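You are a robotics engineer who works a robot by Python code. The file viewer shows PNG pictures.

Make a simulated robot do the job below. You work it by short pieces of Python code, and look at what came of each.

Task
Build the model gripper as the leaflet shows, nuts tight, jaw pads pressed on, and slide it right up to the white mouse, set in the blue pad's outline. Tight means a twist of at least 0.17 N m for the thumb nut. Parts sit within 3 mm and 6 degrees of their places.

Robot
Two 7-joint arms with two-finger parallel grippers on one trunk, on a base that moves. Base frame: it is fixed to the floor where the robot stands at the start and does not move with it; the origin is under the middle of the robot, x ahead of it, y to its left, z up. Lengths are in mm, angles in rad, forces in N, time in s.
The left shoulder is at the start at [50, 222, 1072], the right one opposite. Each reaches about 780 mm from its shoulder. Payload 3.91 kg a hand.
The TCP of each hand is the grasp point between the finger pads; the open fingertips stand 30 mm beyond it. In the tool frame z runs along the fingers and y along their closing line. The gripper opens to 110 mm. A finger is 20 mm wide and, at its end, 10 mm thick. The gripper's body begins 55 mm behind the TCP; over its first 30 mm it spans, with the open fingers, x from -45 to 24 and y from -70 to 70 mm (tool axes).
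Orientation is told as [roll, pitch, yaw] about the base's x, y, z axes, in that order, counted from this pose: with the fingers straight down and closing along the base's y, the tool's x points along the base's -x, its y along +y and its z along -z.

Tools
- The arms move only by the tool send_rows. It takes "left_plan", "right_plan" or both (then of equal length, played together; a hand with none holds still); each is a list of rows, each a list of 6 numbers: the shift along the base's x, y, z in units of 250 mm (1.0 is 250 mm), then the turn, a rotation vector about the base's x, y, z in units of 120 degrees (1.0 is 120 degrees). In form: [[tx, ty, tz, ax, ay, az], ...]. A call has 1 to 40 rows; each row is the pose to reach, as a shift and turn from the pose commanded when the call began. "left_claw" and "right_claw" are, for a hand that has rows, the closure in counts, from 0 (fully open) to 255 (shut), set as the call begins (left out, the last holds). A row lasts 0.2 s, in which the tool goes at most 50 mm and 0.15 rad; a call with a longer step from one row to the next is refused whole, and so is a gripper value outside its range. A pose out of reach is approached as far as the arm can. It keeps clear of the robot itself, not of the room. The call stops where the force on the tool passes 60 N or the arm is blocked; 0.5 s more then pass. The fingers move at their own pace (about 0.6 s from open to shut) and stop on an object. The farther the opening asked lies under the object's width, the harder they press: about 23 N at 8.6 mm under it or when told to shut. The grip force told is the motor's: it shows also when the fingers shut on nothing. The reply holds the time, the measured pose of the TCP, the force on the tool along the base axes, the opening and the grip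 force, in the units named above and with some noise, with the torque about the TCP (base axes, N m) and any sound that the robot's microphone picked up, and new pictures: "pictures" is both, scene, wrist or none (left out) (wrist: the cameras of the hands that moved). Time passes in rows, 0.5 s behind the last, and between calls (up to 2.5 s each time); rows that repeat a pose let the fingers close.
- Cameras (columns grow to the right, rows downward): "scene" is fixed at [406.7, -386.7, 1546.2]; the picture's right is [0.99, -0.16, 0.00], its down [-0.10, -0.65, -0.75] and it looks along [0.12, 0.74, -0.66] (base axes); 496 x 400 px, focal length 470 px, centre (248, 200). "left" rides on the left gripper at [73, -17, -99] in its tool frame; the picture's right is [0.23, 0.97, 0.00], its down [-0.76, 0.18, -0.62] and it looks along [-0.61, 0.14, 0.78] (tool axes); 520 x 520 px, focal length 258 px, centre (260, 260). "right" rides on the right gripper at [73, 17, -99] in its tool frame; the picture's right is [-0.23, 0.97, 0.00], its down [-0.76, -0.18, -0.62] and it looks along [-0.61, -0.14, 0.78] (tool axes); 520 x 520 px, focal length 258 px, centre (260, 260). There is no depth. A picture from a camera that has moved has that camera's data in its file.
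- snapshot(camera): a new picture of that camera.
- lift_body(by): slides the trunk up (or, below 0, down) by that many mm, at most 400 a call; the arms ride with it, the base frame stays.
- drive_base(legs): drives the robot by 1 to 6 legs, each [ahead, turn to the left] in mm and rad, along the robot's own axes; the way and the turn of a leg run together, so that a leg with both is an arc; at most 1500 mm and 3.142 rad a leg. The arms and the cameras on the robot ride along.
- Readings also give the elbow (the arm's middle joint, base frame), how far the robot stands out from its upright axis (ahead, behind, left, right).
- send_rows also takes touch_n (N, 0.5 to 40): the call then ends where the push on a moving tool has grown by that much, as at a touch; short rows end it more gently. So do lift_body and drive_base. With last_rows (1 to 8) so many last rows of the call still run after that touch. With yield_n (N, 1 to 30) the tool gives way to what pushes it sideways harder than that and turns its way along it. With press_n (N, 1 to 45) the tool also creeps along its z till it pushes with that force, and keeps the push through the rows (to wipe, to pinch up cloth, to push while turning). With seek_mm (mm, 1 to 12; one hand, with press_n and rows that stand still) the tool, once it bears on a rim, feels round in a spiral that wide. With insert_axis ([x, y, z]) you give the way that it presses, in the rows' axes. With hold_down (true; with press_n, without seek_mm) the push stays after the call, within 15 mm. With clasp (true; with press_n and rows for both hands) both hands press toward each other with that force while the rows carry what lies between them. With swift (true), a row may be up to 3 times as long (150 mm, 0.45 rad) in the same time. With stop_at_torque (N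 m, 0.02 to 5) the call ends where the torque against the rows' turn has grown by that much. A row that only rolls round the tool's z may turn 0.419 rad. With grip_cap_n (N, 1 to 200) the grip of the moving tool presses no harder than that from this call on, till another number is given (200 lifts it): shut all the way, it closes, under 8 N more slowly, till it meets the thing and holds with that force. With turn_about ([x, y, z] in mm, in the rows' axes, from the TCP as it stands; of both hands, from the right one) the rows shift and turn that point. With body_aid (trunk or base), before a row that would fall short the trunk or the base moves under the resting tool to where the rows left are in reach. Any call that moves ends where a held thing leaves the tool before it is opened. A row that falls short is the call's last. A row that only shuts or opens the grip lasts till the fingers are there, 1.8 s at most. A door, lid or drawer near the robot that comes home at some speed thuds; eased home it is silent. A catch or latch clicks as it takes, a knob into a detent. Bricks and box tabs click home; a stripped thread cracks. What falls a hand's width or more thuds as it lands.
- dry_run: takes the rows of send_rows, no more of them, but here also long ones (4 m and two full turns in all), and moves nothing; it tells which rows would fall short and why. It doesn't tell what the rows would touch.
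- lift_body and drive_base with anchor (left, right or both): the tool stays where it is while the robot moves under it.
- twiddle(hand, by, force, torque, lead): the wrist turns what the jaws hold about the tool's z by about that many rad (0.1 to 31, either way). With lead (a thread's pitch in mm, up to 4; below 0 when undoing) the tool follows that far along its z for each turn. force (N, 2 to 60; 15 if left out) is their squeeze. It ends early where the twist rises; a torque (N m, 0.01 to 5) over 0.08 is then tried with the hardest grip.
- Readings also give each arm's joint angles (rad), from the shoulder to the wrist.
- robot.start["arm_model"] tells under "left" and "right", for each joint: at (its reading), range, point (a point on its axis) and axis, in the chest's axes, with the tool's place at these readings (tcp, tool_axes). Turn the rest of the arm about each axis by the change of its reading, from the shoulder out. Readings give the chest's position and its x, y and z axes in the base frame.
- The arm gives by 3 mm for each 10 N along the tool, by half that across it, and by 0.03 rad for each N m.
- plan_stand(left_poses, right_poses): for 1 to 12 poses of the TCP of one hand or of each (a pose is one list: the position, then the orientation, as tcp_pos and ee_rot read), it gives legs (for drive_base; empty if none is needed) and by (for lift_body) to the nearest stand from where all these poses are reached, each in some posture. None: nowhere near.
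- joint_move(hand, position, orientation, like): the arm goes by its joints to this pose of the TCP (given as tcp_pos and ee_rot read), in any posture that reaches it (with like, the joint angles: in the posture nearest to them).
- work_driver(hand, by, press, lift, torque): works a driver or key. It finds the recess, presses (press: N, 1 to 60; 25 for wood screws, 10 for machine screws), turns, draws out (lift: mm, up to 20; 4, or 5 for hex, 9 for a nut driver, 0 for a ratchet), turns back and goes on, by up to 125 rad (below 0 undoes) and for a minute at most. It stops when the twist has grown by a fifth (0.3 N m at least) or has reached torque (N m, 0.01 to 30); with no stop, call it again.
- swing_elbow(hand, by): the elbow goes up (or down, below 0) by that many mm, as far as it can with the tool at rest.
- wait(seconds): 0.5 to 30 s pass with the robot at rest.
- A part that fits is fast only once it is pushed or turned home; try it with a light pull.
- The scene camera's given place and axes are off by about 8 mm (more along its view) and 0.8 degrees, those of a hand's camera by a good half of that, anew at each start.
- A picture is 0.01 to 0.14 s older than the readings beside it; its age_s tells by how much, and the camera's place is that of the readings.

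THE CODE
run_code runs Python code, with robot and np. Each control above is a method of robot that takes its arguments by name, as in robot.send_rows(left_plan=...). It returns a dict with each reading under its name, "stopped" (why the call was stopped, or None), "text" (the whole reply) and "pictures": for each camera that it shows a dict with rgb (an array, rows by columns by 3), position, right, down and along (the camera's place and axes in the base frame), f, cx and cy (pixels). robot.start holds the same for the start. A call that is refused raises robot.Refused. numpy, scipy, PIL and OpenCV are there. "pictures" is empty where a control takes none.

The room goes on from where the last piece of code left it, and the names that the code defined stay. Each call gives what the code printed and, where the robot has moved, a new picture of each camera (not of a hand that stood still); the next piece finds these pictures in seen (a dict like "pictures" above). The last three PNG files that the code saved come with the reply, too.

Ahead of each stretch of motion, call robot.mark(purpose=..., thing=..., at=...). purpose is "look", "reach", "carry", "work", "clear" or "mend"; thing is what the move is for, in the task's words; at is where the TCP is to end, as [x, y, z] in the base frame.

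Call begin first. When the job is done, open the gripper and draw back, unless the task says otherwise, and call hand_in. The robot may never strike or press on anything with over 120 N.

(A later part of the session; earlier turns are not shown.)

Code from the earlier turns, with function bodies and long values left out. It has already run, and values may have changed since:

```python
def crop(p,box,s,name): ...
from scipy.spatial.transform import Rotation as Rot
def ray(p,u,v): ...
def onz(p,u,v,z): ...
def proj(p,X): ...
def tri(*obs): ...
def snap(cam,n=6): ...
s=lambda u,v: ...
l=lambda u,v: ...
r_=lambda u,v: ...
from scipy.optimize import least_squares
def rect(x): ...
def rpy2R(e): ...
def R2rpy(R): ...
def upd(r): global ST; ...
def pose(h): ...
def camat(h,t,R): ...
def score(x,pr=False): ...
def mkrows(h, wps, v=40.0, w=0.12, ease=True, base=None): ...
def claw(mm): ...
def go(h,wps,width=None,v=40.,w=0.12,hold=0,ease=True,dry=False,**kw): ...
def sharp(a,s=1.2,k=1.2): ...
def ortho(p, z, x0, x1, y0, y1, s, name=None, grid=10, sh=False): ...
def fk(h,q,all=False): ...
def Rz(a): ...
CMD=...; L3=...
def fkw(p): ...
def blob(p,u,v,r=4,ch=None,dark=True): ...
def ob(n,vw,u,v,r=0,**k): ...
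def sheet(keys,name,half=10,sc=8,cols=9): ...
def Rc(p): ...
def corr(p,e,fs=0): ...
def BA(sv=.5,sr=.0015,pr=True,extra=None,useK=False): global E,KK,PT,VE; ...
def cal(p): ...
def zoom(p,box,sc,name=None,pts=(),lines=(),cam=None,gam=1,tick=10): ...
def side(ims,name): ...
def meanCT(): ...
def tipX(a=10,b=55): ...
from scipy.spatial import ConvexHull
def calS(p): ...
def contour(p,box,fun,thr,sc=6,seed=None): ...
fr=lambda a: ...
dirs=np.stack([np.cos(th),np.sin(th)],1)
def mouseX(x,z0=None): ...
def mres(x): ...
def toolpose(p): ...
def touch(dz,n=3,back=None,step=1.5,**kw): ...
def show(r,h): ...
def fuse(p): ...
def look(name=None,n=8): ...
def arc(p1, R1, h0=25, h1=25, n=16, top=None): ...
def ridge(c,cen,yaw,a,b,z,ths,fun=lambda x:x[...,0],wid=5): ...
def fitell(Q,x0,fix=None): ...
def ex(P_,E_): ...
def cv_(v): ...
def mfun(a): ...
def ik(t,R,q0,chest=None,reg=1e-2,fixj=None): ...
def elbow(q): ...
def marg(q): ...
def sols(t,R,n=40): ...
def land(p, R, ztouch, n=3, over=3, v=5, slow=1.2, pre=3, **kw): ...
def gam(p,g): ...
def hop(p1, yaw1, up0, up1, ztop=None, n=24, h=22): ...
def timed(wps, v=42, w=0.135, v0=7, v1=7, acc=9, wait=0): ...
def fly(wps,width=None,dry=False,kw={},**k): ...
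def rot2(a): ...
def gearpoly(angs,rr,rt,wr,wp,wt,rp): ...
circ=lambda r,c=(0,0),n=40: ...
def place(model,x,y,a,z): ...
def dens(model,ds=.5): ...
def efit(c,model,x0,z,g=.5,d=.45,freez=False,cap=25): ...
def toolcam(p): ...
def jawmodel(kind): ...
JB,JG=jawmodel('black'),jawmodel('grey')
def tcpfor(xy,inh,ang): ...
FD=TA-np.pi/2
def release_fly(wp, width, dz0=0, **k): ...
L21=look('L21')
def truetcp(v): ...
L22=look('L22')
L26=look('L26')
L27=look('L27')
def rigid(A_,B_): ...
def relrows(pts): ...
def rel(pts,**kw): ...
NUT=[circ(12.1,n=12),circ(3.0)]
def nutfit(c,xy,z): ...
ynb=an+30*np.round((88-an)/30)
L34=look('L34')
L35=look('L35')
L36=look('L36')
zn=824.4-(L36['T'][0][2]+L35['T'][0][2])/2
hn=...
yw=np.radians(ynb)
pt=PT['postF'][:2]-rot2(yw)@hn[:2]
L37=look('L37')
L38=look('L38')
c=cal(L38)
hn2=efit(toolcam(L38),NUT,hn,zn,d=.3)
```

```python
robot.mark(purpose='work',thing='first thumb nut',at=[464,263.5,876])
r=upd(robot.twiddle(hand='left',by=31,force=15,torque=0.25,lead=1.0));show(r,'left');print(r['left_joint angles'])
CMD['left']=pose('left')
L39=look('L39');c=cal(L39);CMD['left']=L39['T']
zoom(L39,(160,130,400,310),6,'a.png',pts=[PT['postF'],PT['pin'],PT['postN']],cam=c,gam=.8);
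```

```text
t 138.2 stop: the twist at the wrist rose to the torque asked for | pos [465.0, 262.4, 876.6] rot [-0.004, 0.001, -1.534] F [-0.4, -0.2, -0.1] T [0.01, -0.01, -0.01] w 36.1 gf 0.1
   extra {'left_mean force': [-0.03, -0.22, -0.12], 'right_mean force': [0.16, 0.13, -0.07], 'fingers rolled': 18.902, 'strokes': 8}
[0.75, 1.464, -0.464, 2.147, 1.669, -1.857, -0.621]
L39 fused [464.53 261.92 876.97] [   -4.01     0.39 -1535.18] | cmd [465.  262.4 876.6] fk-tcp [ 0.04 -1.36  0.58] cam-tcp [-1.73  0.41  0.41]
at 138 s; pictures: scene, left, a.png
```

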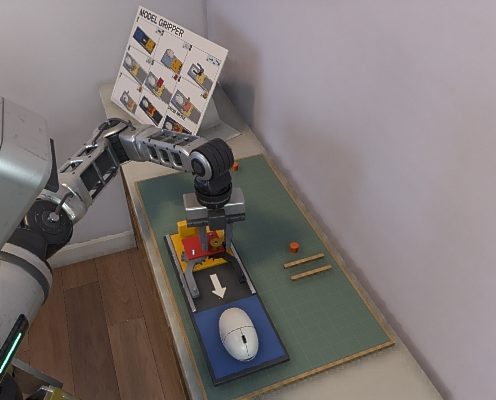

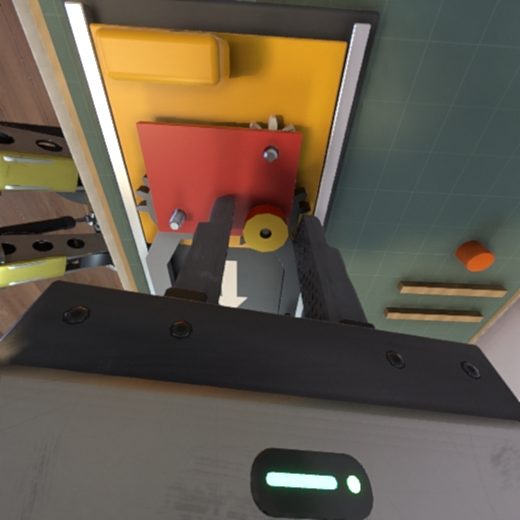

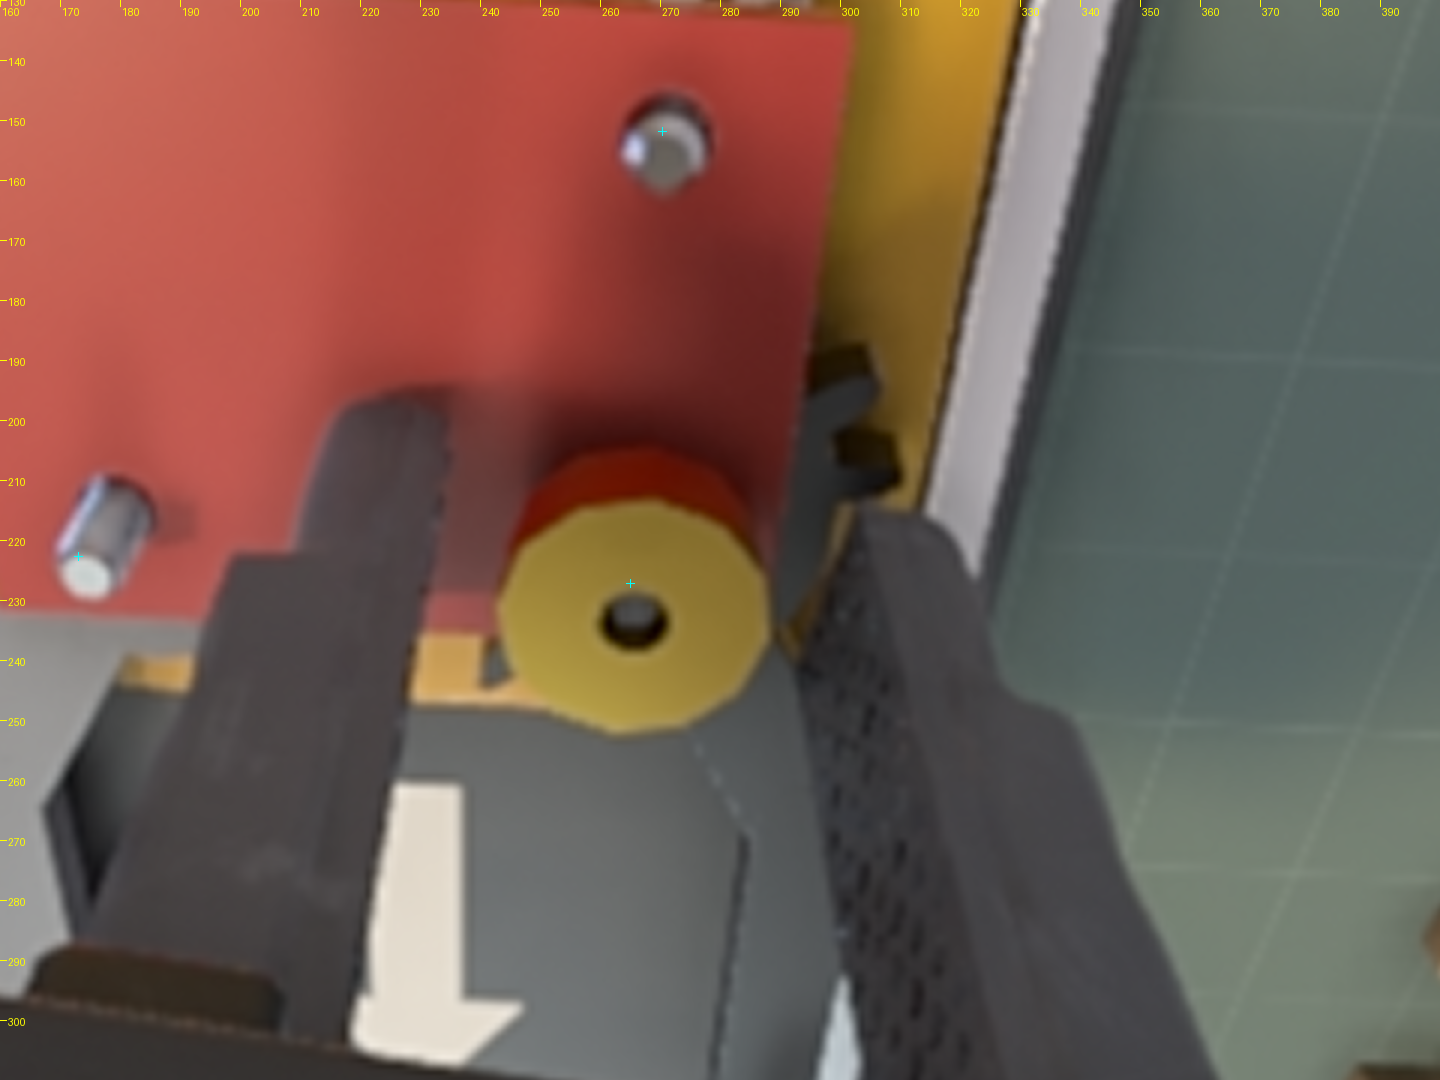

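```python
print(r['text'])
c=cal(L39)
pN=efit(c,[circ(2.2)],[*onz(c,174.3,226.0,855.3)[:2],0],855.3,d=.25)[:2];pP=onz(c,270.7,157,848.2)[:2];print(pN-PT['postN'][:2],pP-PT['pin'][:2])
t_,th_,res_=rigid(np.array([PT['postN'][:2],PT['pin'][:2]]),np.array([pN,pP]));pF=rot2(th_)@PT['postF'][:2]+t_;print(np.degrees(th_),res_,pF)
for z in (856,857,858,859):
    print(z,efit(c,NUT,[*onz(c,265.7,233.3,z)[:2],0.1],z,d=.3)[:2]-pF)
print('free z',efit(c,NUT,[*onz(c,265.7,233.3,857)[:2],0.1],857,d=.3,freez=True),'on mat',efit(cal(L35),NUT,[568.5,256.7,.4],824.4,d=.3,freez=True))
S8=snap('scene')
side([zoom(L39,(235,195,300,260),12),zoom(S8,(185,215,245,275),12,gam=.7)],'a.png')
```

```text
time_s: 138.2
left_tcp_pos: [465.0, 262.4, 876.6]
left_ee_rot: [-0.004, 0.001, -1.534]
left_ft_force: [-0.4, -0.2, -0.1]
left_mean force: [-0.03, -0.22, -0.12]
left_ft_torque: [0.01, -0.01, -0.01]
left_width: 36.1
left_finger_force: 0.1
left_joint angles: [0.75, 1.464, -0.464, 2.147, 1.669, -1.857, -0.621]
left_elbow: [284.4, 469.7, 986.4]
right_tcp_pos: [301.7, -381.2, 1009.4]
right_ee_rot: [0.001, 0.0, -0.262]
right_ft_force: [0.2, 0.2, 0.3]
right_mean force: [0.16, 0.13, -0.07]
right_ft_torque: [0.0, 0.02, 0.0]
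right_width: 109.9
right_finger_force: 0.0
right_joint angles: [2.142, 1.192, -1.522, 1.99, -1.112, 1.997, -2.238]
right_elbow: [84.4, -522.8, 1074.0]
trunk travel left (down, up): [-244.0, 238.0]
robot x, y, heading: [60.3, -7.5, -0.263]
stands out: [382.0, 293.0, 583.0, 555.0]
chest position: [59.9, -8.5, 1002.1]
chest axes: [[0.9659, -0.259, 0.0], [0.259, 0.9659, 0.0], [0.0, 0.0, 1.0]]
fingers rolled: 18.902
strokes: 8
stopped: the twist at the wrist rose to the torque asked for
[ 0.73 -2.06] [ 0.7  -2.15]
-0.03568459449881178 [[-0.03 -0.03]
 [ 0.03  0.03]] [464.53 261.14]
856 [ 0.45 -0.76]
857 [ 0.29 -0.26]
858 [0.09 0.3 ]
859 [-0.08  0.88]
free z [464.29 262.51   0.13 859.84] on mat [569.18 255.35   0.42 826.17]
at 138 s; pictures: a.png
```

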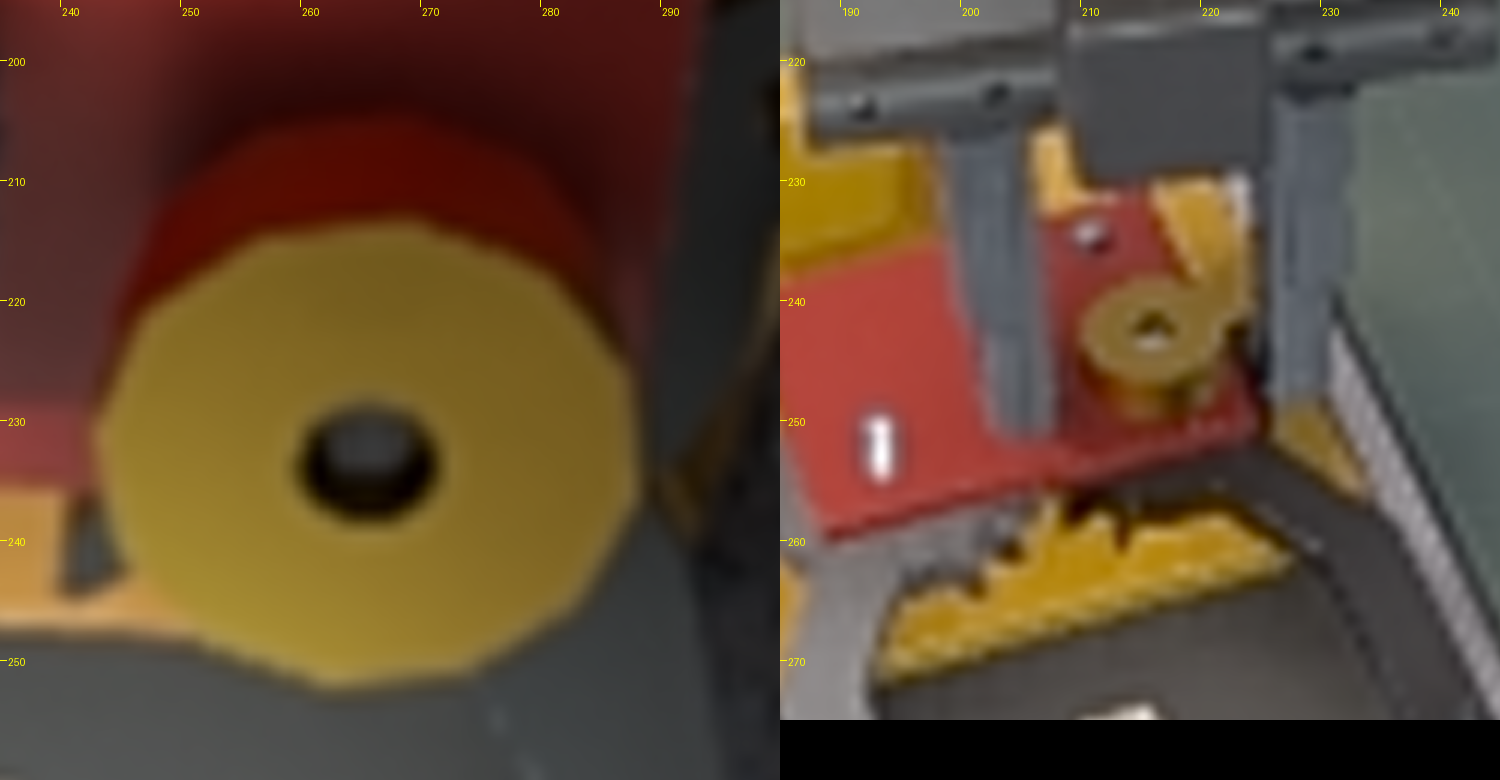

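```python
yna=np.radians(-61.5)
robot.mark(purpose='reach',thing='second thumb nut',at=[514.4,425.1,843.5])
fly(hop([514.4,425.1,862],yna,894,875,ztop=908),v0=8,v1=5)
L40=look('L40');S9=snap('scene')
zn=824.5-L40['T'][0][2];hn=efit(toolcam(L40),NUT,[0,0,np.radians(15)],zn,d=.4);print(hn,np.degrees(hn[2]))
assert np.linalg.norm(hn[:2])<2
CMD['left']=(L40['T'][0].copy(),CMD['left'][1])
pt=L40['T'][0][:2]+.8*rot2(yna)@hn[:2]
fly([(np.r_[pt,843.8],Rz(yna))],v=6,v0=5,v1=3)
L41=look('L41')
r=go('left',[CMD['left']],width=12,hold=1)
L42=look('L42')
zn=824.5-(L41['T'][0][2]+L42['T'][0][2])/2
for p in (L41,L42):
    hn=efit(toolcam(p),NUT,[0,0,np.radians(15)],zn,d=.3);print(hn,np.degrees(hn[2]),zn)
side([zoom(L42,(215,190,315,280),8,lines=place(NUT,*hn,zn),cam=toolcam(L42)),zoom(S9,(160,210,270,320),7)],'a.png')
```

```text
t 140.7 stop: None | pos [513.8, 426.1, 862.4] rot [-0.005, -0.002, -1.076] F [0.2, -0.1, 0.1] T [-0.03, -0.01, 0.01] w 36.1 gf 0.1
   q [0.661, 1.735, -0.627, 1.667, 1.707, -1.6, -0.813] 10 rows
L40 fused [514.45 425.92 862.41] [   -4.3     -1.36 -1075.36] | cmd [514.4 425.1 862. ] fk-tcp [ 1.71 -0.62 -0.47] cam-tcp [-0.35  0.33  0.79]
[ 1.46 -0.69  0.26] 14.73140234786145
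t 141.7 stop: None | pos [514.1, 424.3, 843.3] rot [-0.005, -0.002, -1.076] F [0.0, -0.4, 0.5] T [-0.01, 0.0, 0.03] w 36.1 gf 0.1
   q [0.644, 1.738, -0.674, 1.682, 1.705, -1.536, -0.806] 4 rows
L41 fused [514.24 424.15 843.43] [   -4.9     -1.24 -1075.34] | cmd [514.53 424.63 843.8 ] fk-tcp [ 0.95 -0.85 -0.29] cam-tcp [-0.98  0.78  0.91]
t 142.5 stop: None | pos [514.3, 424.5, 843.5] rot [-0.005, -0.002, -1.076] F [-0.2, -0.3, -0.7] T [0.02, 0.01, 0.02] w 22.9 gf 23.2
   extra {'left_mean force': [0.29, -0.3, 0.21], 'right_mean force': [0.1, 0.01, -0.01]}
L42 fused [514.31 424.22 843.77] [   -4.87    -1.1  -1076.22] | cmd [514.53 424.63 843.8 ] fk-tcp [ 0.65 -1.09  0.12] cam-tcp [-0.99  0.7   0.79]
[0.13 0.6  0.27] 15.233211020394913 -19.09989073388715
[-0.02  0.26  0.27] 15.480276648119164 -19.09989073388715
at 143 s; pictures: scene, left, a.png
```

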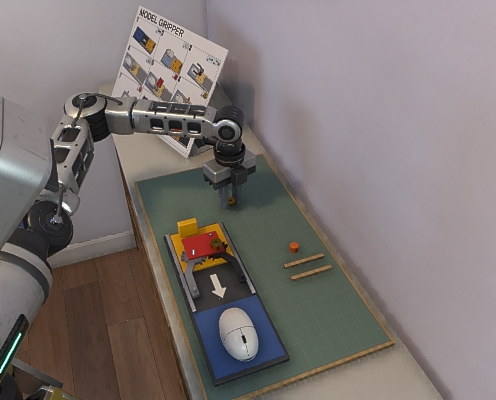

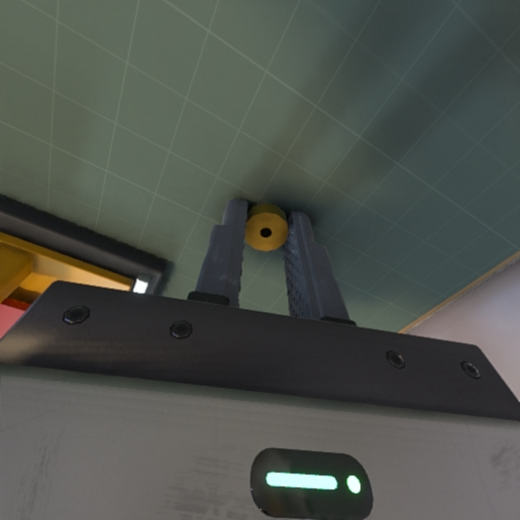

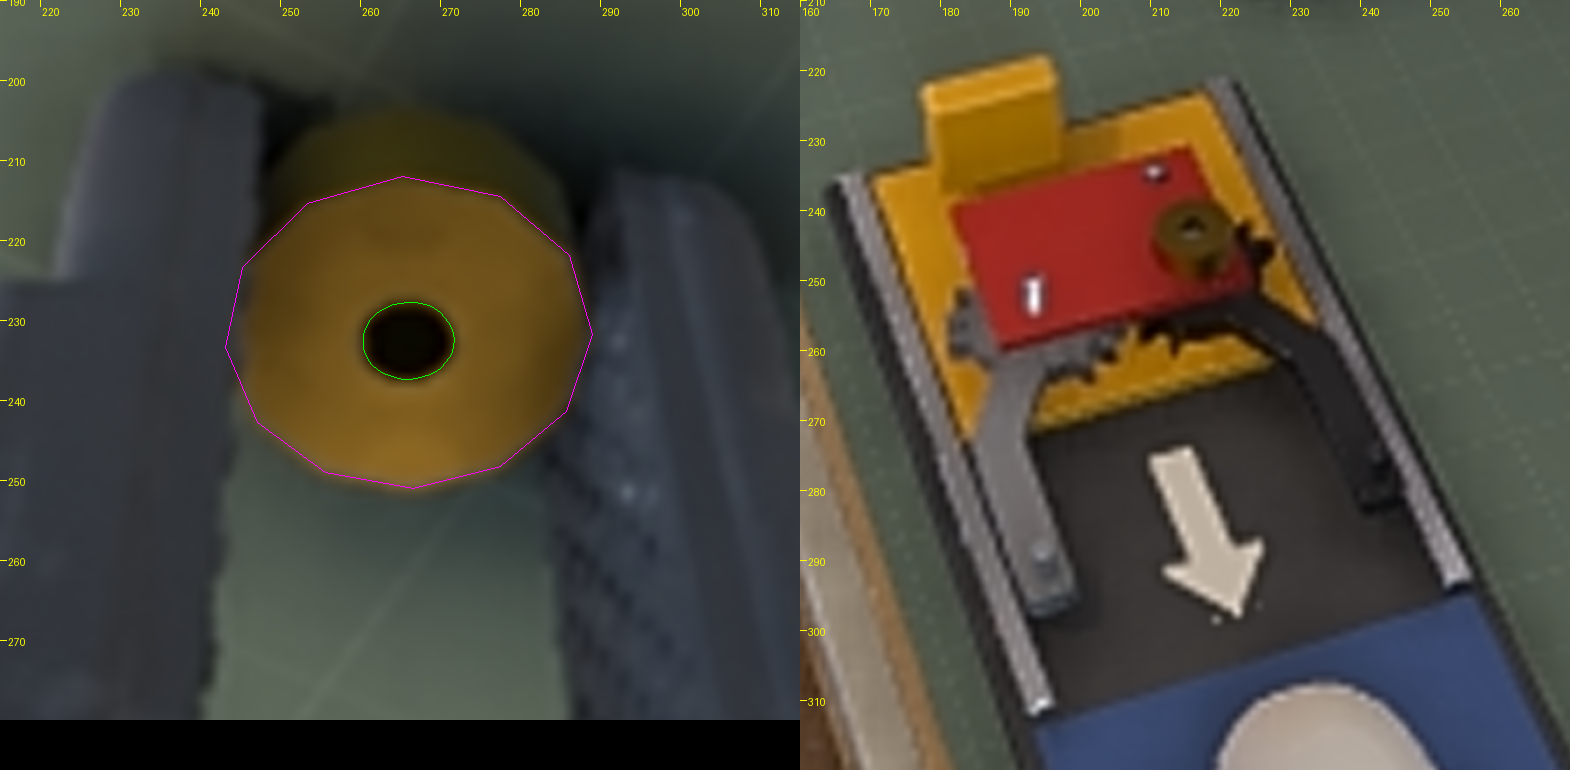

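```python
CMD['left']=(CMD['left'][0],Rot.from_rotvec([-.004,-.001,0]).as_matrix()@CMD['left'][1])
hn=efit(toolcam(L42),NUT,hn,-18.6,d=.3);zn=-18.6
pt=np.array([416.8,251.3])-rot2(yna)@hn[:2];print(hn,pt)
robot.mark(purpose='carry',thing='second thumb nut',at=[float(pt[0]),float(pt[1]),881])
fly(hop(np.r_[pt,895],yna,862,906,ztop=925),v0=7,v1=4)
L43=look('L43');c=cal(L43)
zoom(L43,(200,120,400,300),7,'a.png',pts=[np.r_[pF,857.5],np.r_[pP,848.2],np.r_[pN,855.3]],cam=c,gam=.8);
```

```text
[-0.3   0.15  0.26] [416.81 250.96]
t 145.3 stop: None | pos [415.8, 250.1, 896.0] rot [0.004, 0.004, -1.075] F [0.2, -0.4, -0.6] T [0.0, 0.0, 0.02] w 22.9 gf 23.0
   q [0.682, 1.599, -0.346, 2.321, 1.819, -1.803, -0.049] 11 rows
L43 fused [416.31 249.7  895.47] [    2.77     4.15 -1075.15] | cmd [416.81 250.96 895.  ] fk-tcp [ 1.25 -1.18 -0.79] cam-tcp [-0.15  0.42 -0.66]
at 145 s; pictures: scene, left, a.png
```

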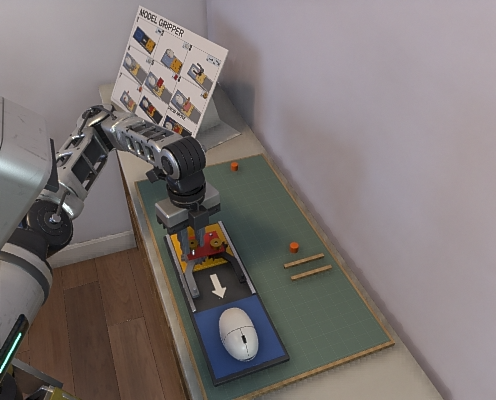

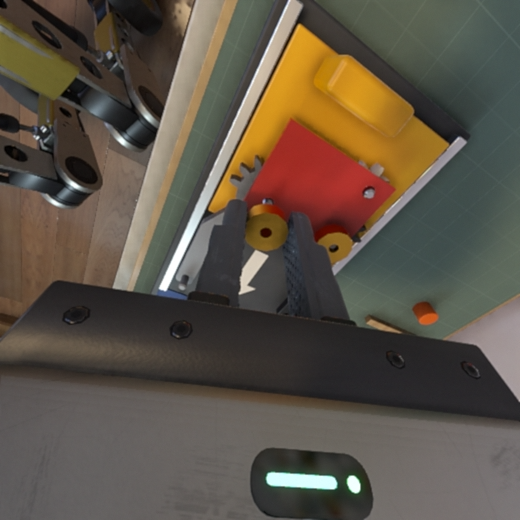

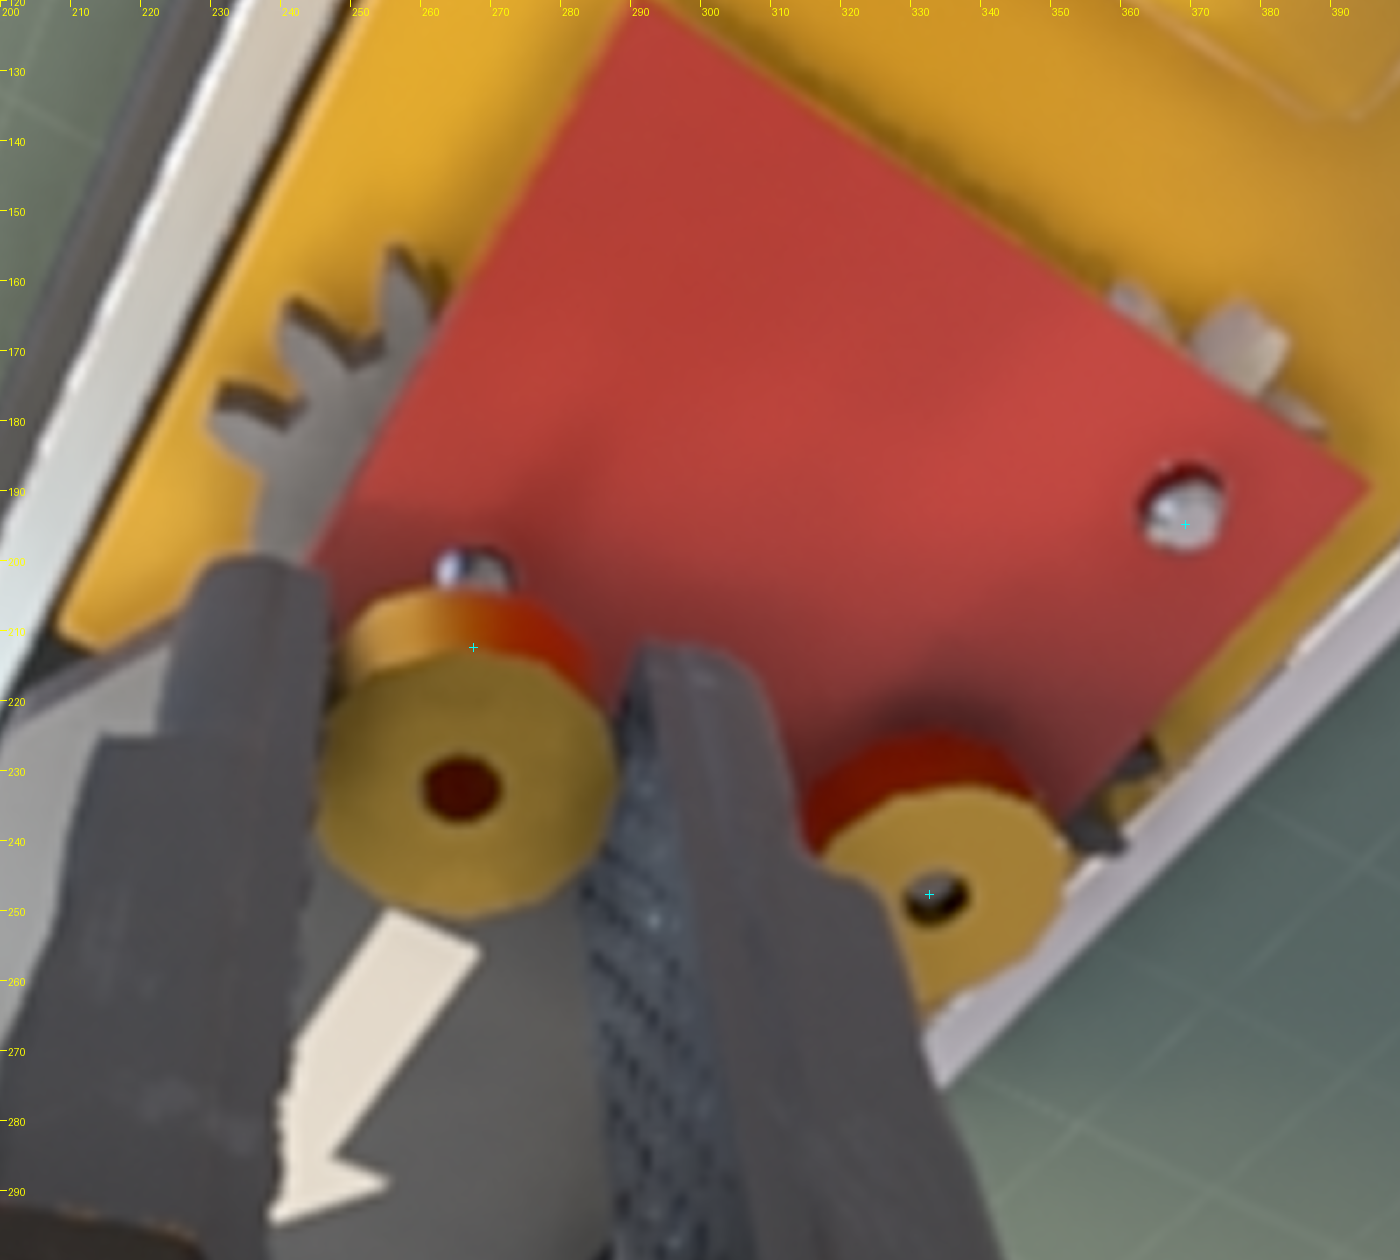

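```python
r=rel([(.8,1.2,-z) for z in (1.5,3.3,5,6.3,7.5,8.7,10,11.3,12.5,13.7,15,16.3)],touch_n=5)
L44=look('L44');c=cal(L44)
hn2=efit(toolcam(L44),NUT,hn,zn,d=.3);print(hn2)
zoom(L44,(200,120,400,300),7,'a.png',pts=[np.r_[pF,857.5],np.r_[pP,848.2],np.r_[pN,855.3]],cam=c,gam=.8);
```

```text
t 148.2 stop: stopped in row 12 (left hand): the force on the tool changed by as much as was asked; the commanded pose now lies on the row's line, as far along as the tool got | pos [417.9, 251.5, 880.2] rot [0.001, 0.003, -1.074] F [-0.2, -0.2, -0.8] T [0.02, 0.05, 0.0] w 22.9 gf 23.2
L44 fused [417.53 251.29 880.8 ] [    1.2      4.04 -1075.48] | cmd [417.61 252.16 880.49] fk-tcp [ 0.09 -0.83  0.48] cam-tcp [-1.45  0.53  1.39]
[-0.39  0.18  0.26]
at 148 s; pictures: scene, left, a.png
```

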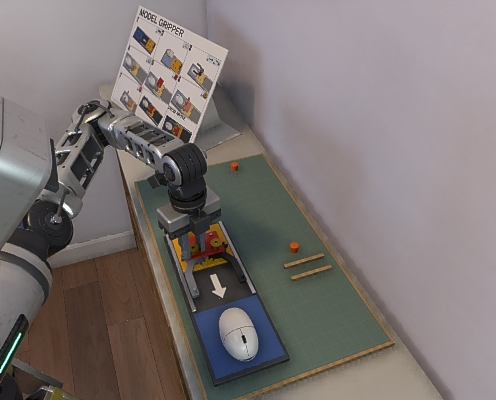

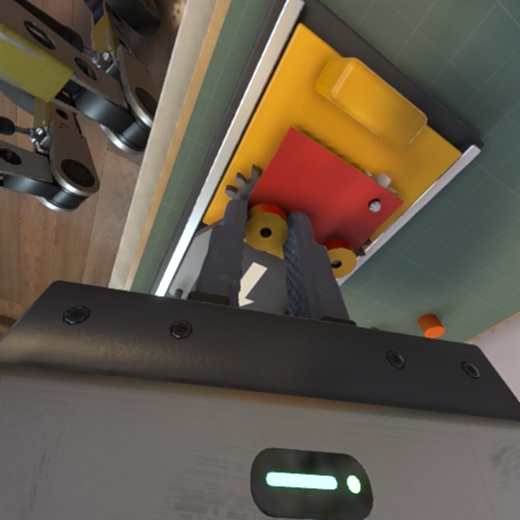

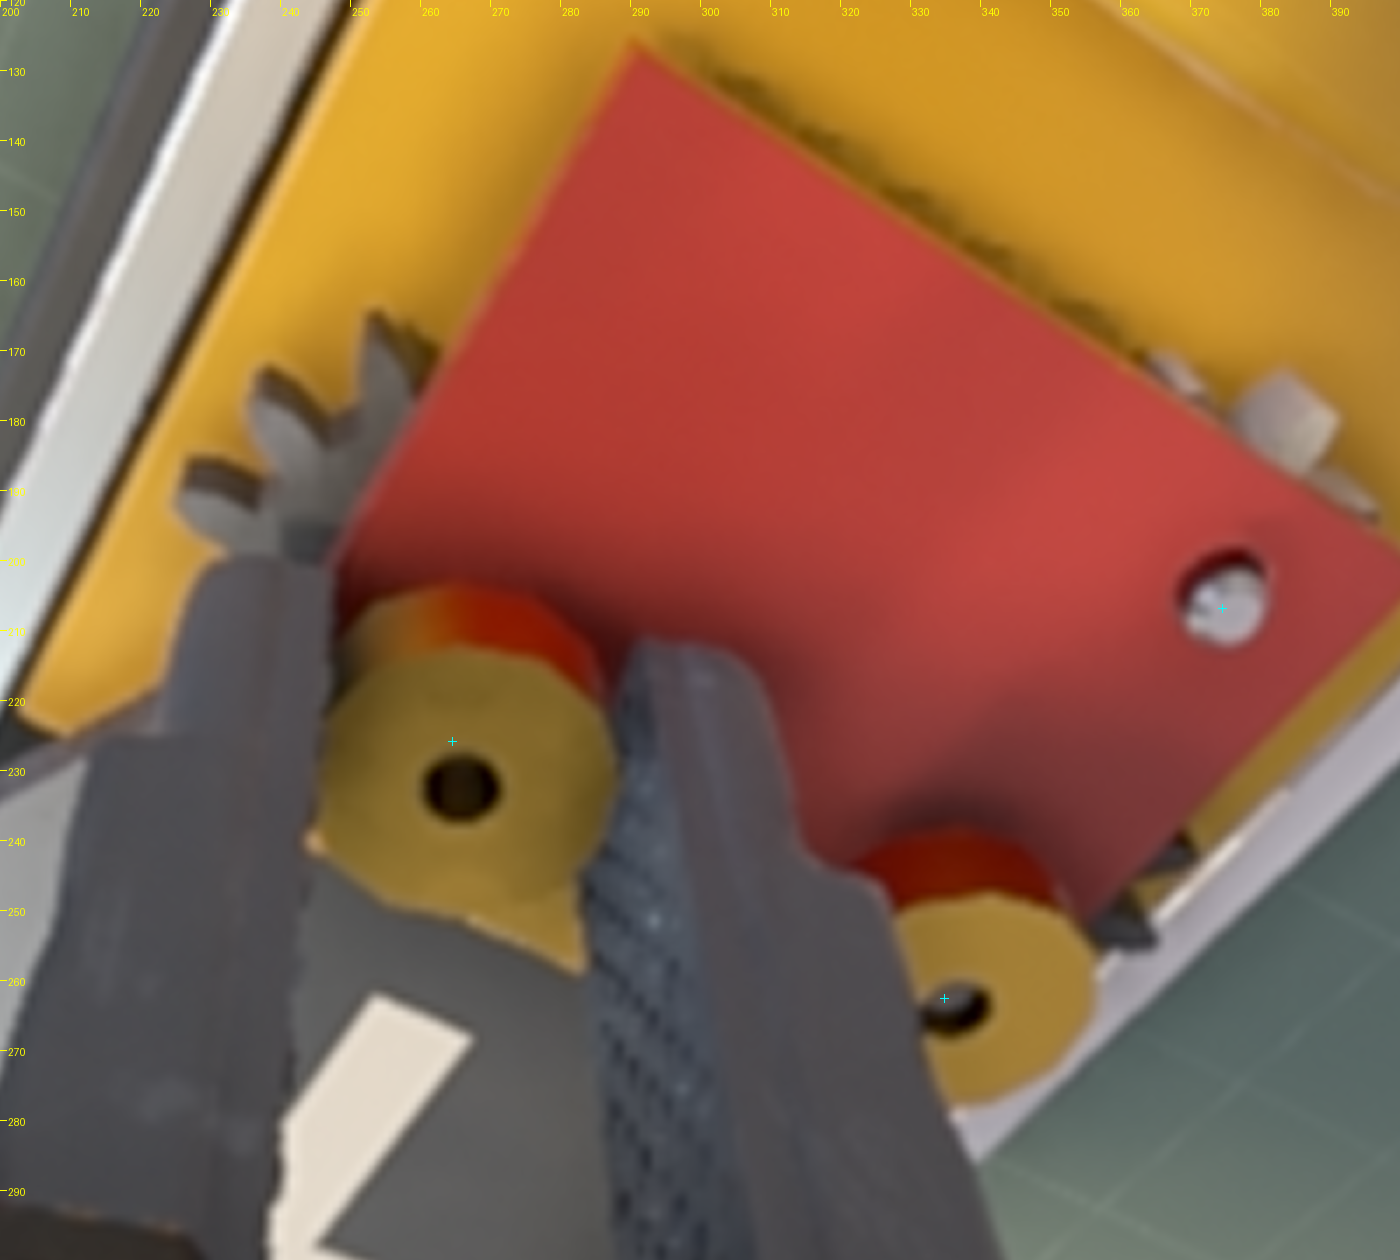

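```python
robot.mark(purpose='work',thing='second thumb nut',at=[417.3,251.3,877])
r=upd(robot.twiddle(hand='left',by=31,force=15,torque=0.25,lead=1.0));show(r,'left');print(r['left_joint angles'],r['left_elbow'])
CMD['left']=pose('left')
L45=look('L45');c=cal(L45);CMD['left']=L45['T']
zoom(L45,(140,110,400,310),6,'a.png',pts=[np.r_[pF,857.5],np.r_[pP,848.2],np.r_[pN,857.5]],cam=c,gam=.8);
```

```text
t 195.2 stop: the twist at the wrist rose to the torque asked for | pos [417.6, 250.6, 878.3] rot [-0.005, 0.001, -1.716] F [0.0, -0.2, -0.8] T [-0.02, 0.01, -0.04] w 36.3 gf 0.1
   extra {'left_mean force': [0.02, 0.21, 0.58], 'right_mean force': [0.18, 0.19, -0.25], 'fingers rolled': 19.426, 'strokes': 9}
[0.483, 1.679, -0.257, 2.332, 1.801, -1.676, -0.721] [246.6, 478.0, 1034.8]
L45 fused [417.22 250.32 877.65] [   -6.4      2.66 -1715.84] | cmd [417.6 250.6 878.3] fk-tcp [ 0.32 -0.72 -0.74] cam-tcp [-1.87  0.15 -1.16]
at 195 s; pictures: scene, left, a.png
```

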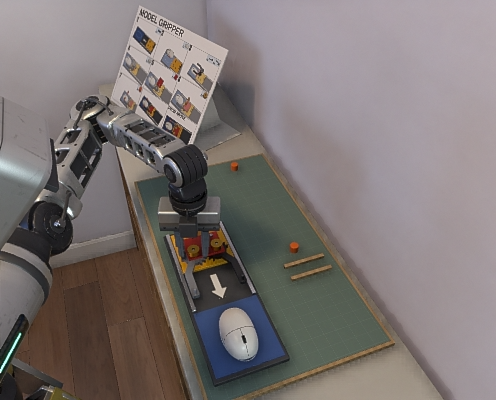

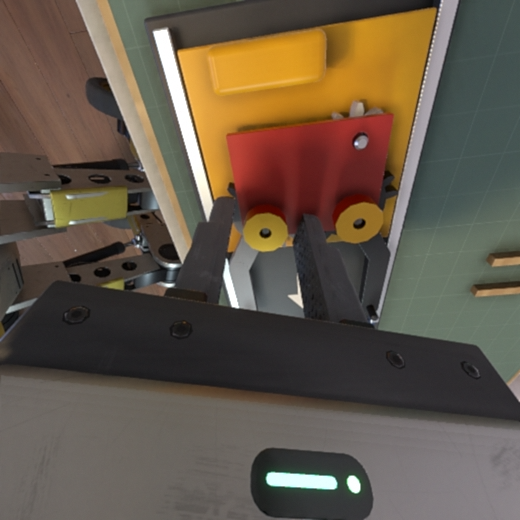

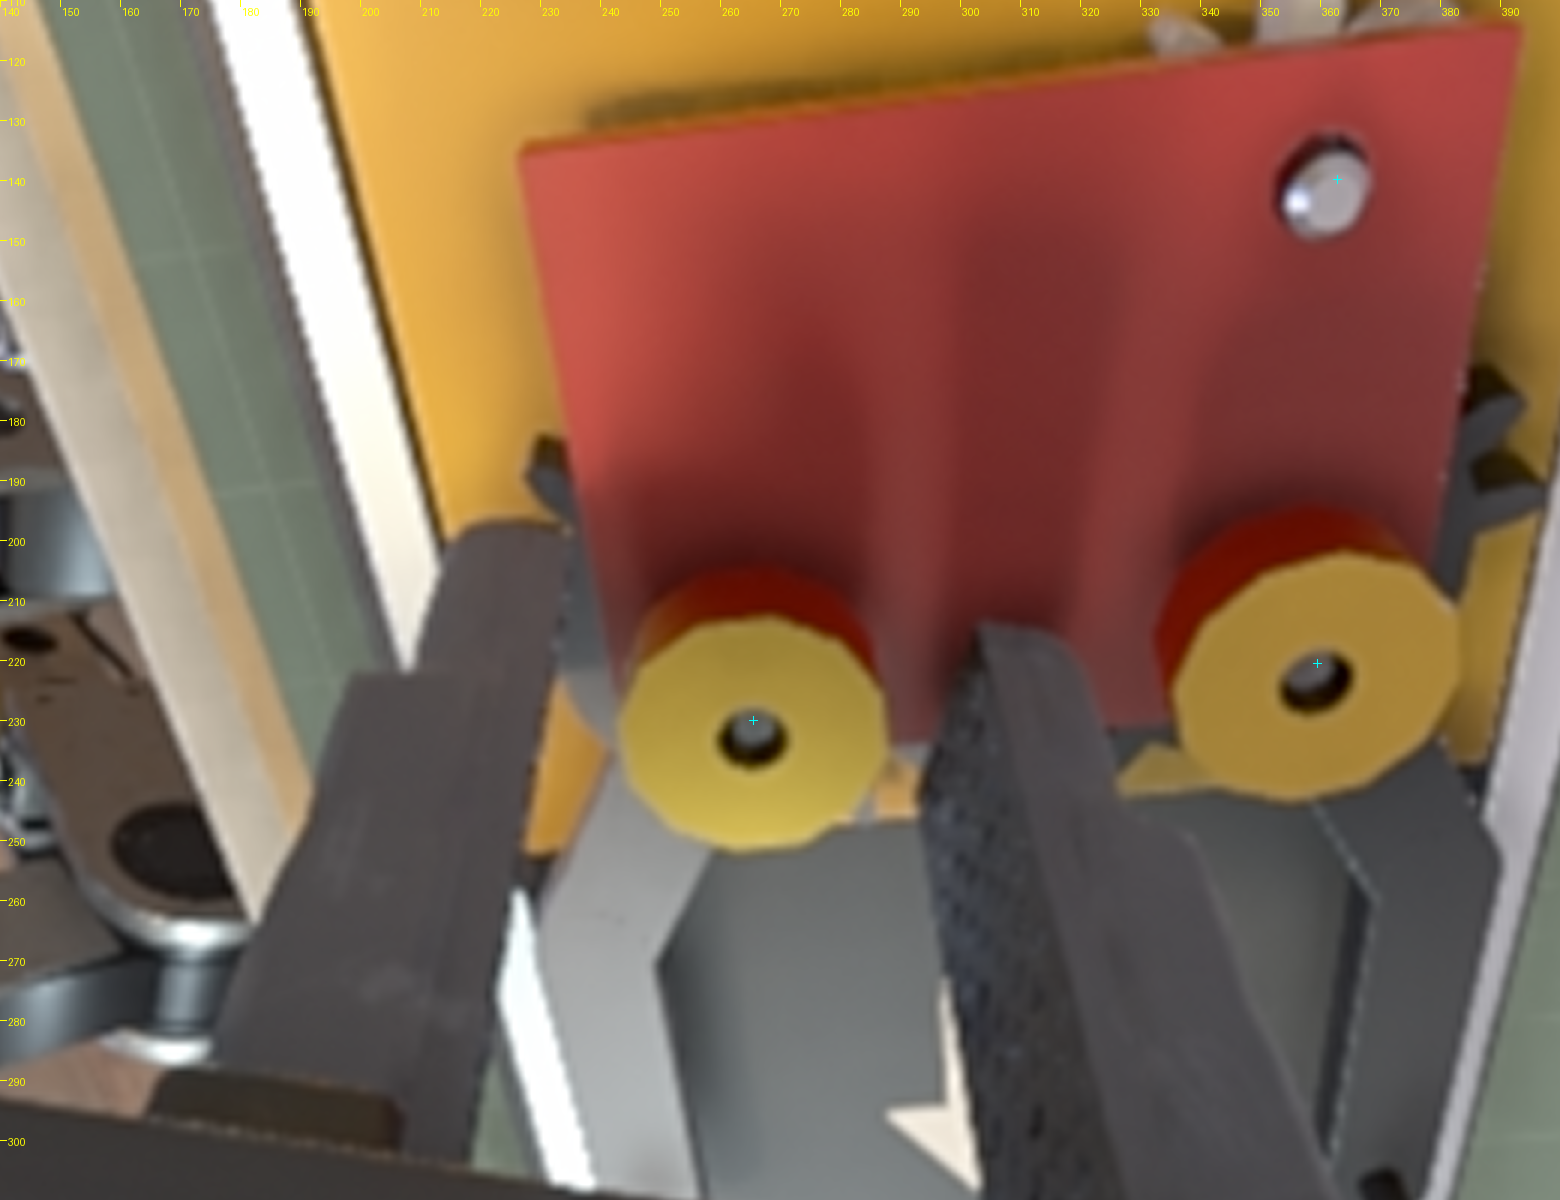

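```python
side([zoom(L34,(435,95,500,160),8,gam=.6),zoom(L37,(435,5,500,70),8,gam=.7),zoom(L22,(440,230,500,290),8,gam=.5)],'a.png')
side([zoom(L36,(115,160,185,230),8),zoom(L39,(440,225,510,295),8),zoom(L21,(415,205,465,255),8,gam=.5)],'b.png')
```

```text
at 195 s; pictures: a.png, b.png
```

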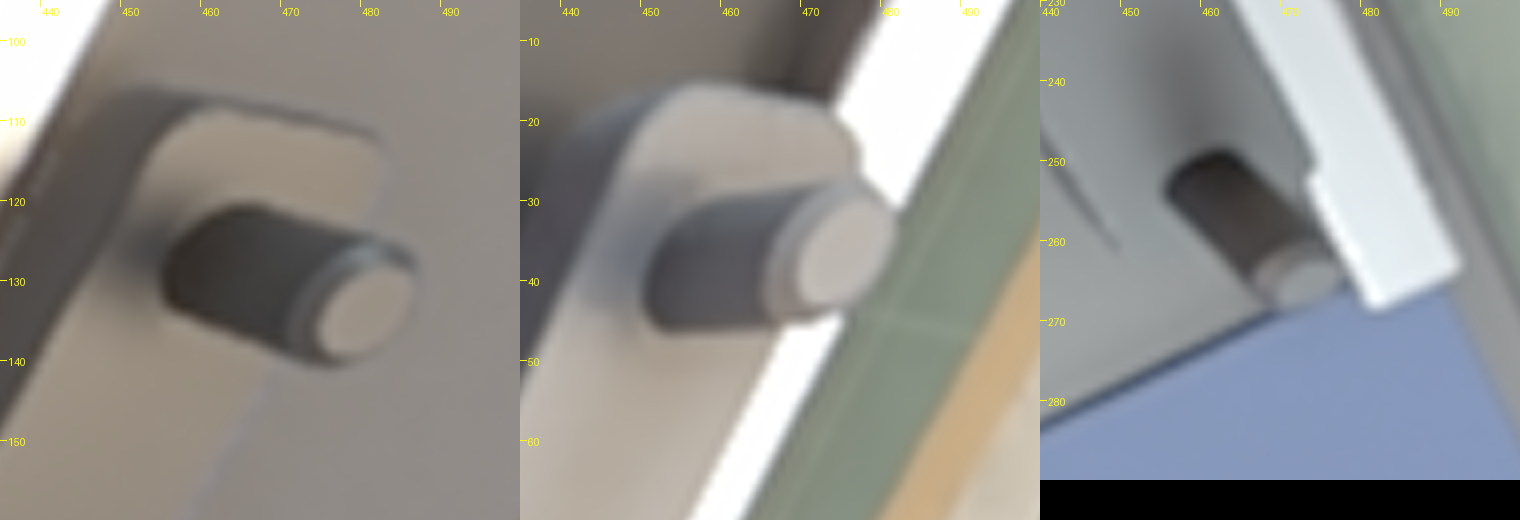

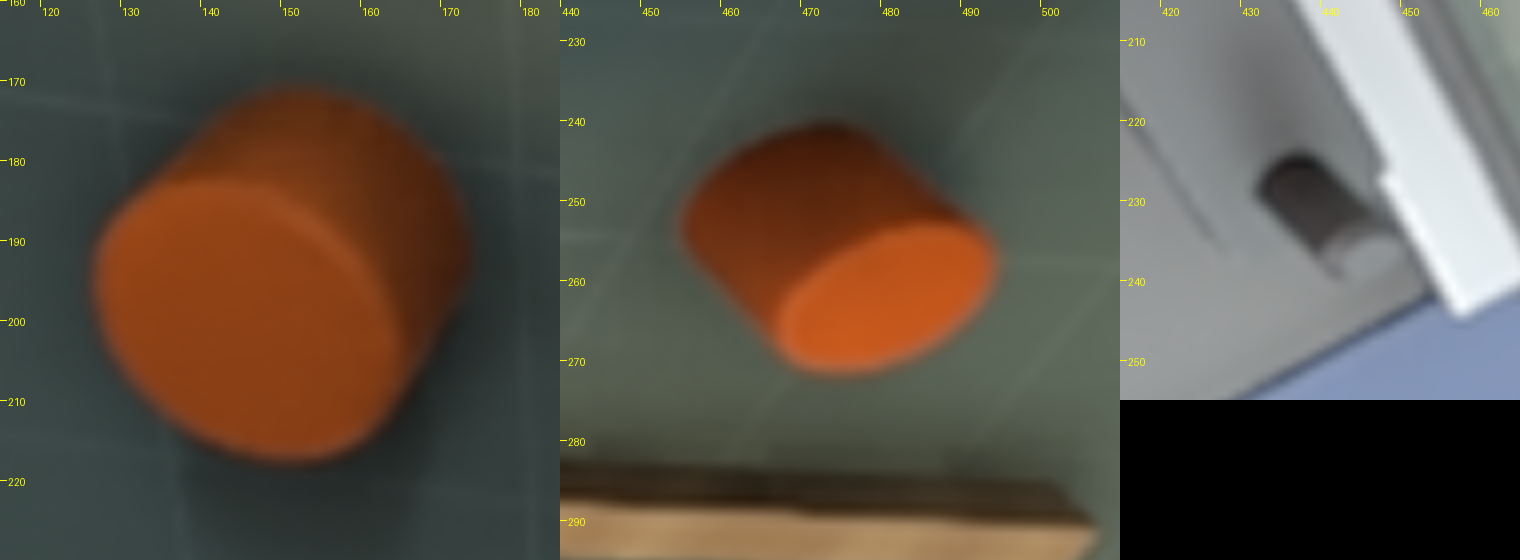

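```python
print('black pin top',tri((cal(L34),480.5,134),(cal(L22),473,265.2),(cal(L21),446,237)),'base',onz(cal(L34),463,127.8,839))
print('grey pin base',onz(cal(L37),458.2,37.8,839),[onz(cal(L37),475.5,36.3,z) for z in(848,849,850)])
print('padB',tri((cal(L36),145,200.8),(cal(L39),481,262.3),(cal(L3),137/3,490.5/3)))
def cylsil(c,x,y,z0,z1,r):
    q=proj(c,np.concatenate(place([circ(r,n=60)],x,y,0,z0)+place([circ(r,n=60)],x,y,0,z1)));hh=q[ConvexHull(q).vertices];return np.r_[hh,hh[:1]]
org=lambda a:(a[...,0]-a[...,1])/(a[...,0]+a[...,1]+10)
cp=[(cal(p),contour(p,b,org,.2)) for p,b in((L36,(115,160,185,230)),(L39,(440,225,510,280)),(L27,(405,298,455,345)),(L26,(383,262,422,296)),(L43,(405,295,447,332)))]
fp=least_squares(lambda x:np.concatenate([(cylsil(c,*x)@dirs.T).max(0)-(k@dirs.T).max(0) for c,k in cp]),[628.6,260,811.5,825,9]);print(fp.x,np.std(fp.fun))
ypd=FD
robot.mark(purpose='reach',thing='first jaw pad',at=[628.6,260,843.5])
fly(hop([628.6,260,862],ypd,896,880,ztop=912),v0=8,v1=5)
L46=look('L46');S10=snap('scene',12)
def padfit(p,ztop,H_=13.6,r_=9.1,x0=(0,0),half=False):
    tc=toolcam(p);u,v=proj(tc,np.r_[x0,ztop]);k=contour(p,(u-26,v-34,u+26,v+24),org,.2)
    w=np.ones(len(dirs))
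    if half: w=(np.abs(dirs@[.98,.2])<.6)*1.
    f=least_squares(lambda x:w*((cylsil(tc,x[0],x[1],ztop-H_,ztop,r_)@dirs.T).max(0)-(k@dirs.T).max(0)),x0)
    return f.x,zoom(p,(u-40,v-45,u+40,v+35),9,lines=[k,cylsil(tc,*f.x,ztop-H_,ztop,r_)],gam=.7)
hq,im=padfit(L46,fp.x[3]-L46['T'][0][2],fp.x[3]-fp.x[2],fp.x[4]);print(hq)
side([im,zoom(S10,(160,210,270,320),7)],'a.png')
for J,x0 in((JB,[464.5,260.3,FD]),(JG,[417,250.3,FD])):
    xs=efit(calS(S10),J[2:],x0,839,d=1);print(xs,np.degrees(xs[2]))
```

```text
black pin top (array([505.37, 179.73, 849.7 ]), [0.5, 0.3, 0.6]) base [506.31 180.19 839.  ]
grey pin base [413.17 160.22 839.  ] [array([411.6 , 159.49, 848.  ]), array([412.17, 159.75, 849.  ]), array([412.74, 160.01, 850.  ])]
padB (array([629.22, 259.58, 825.42]), [0.7, 0.5, 0.5])
[628.87 259.33 811.12 826.15   8.8 ] 0.4805488425769739
t 197.8 stop: None | pos [628.1, 260.9, 862.1] rot [0.002, 0.002, -1.363] F [0.3, 0.4, 0.2] T [0.02, -0.01, -0.02] w 36.3 gf 0.0
   q [1.388, 1.065, -1.129, 1.417, 1.433, -1.831, -0.787] 11 rows
L46 fused [628.54 260.76 862.7 ] [    3.14     0.91 -1363.12] | cmd [628.6 260.  862. ] fk-tcp [ 1.64 -1.    0.91] cam-tcp [-1.01  1.09  0.72]
[0.89 0.19]
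[465.34 259.19  -1.37] -78.48228902739403
[417.15 250.54  -1.37] -78.40790211629361
at 198 s; pictures: scene, left, a.png
```

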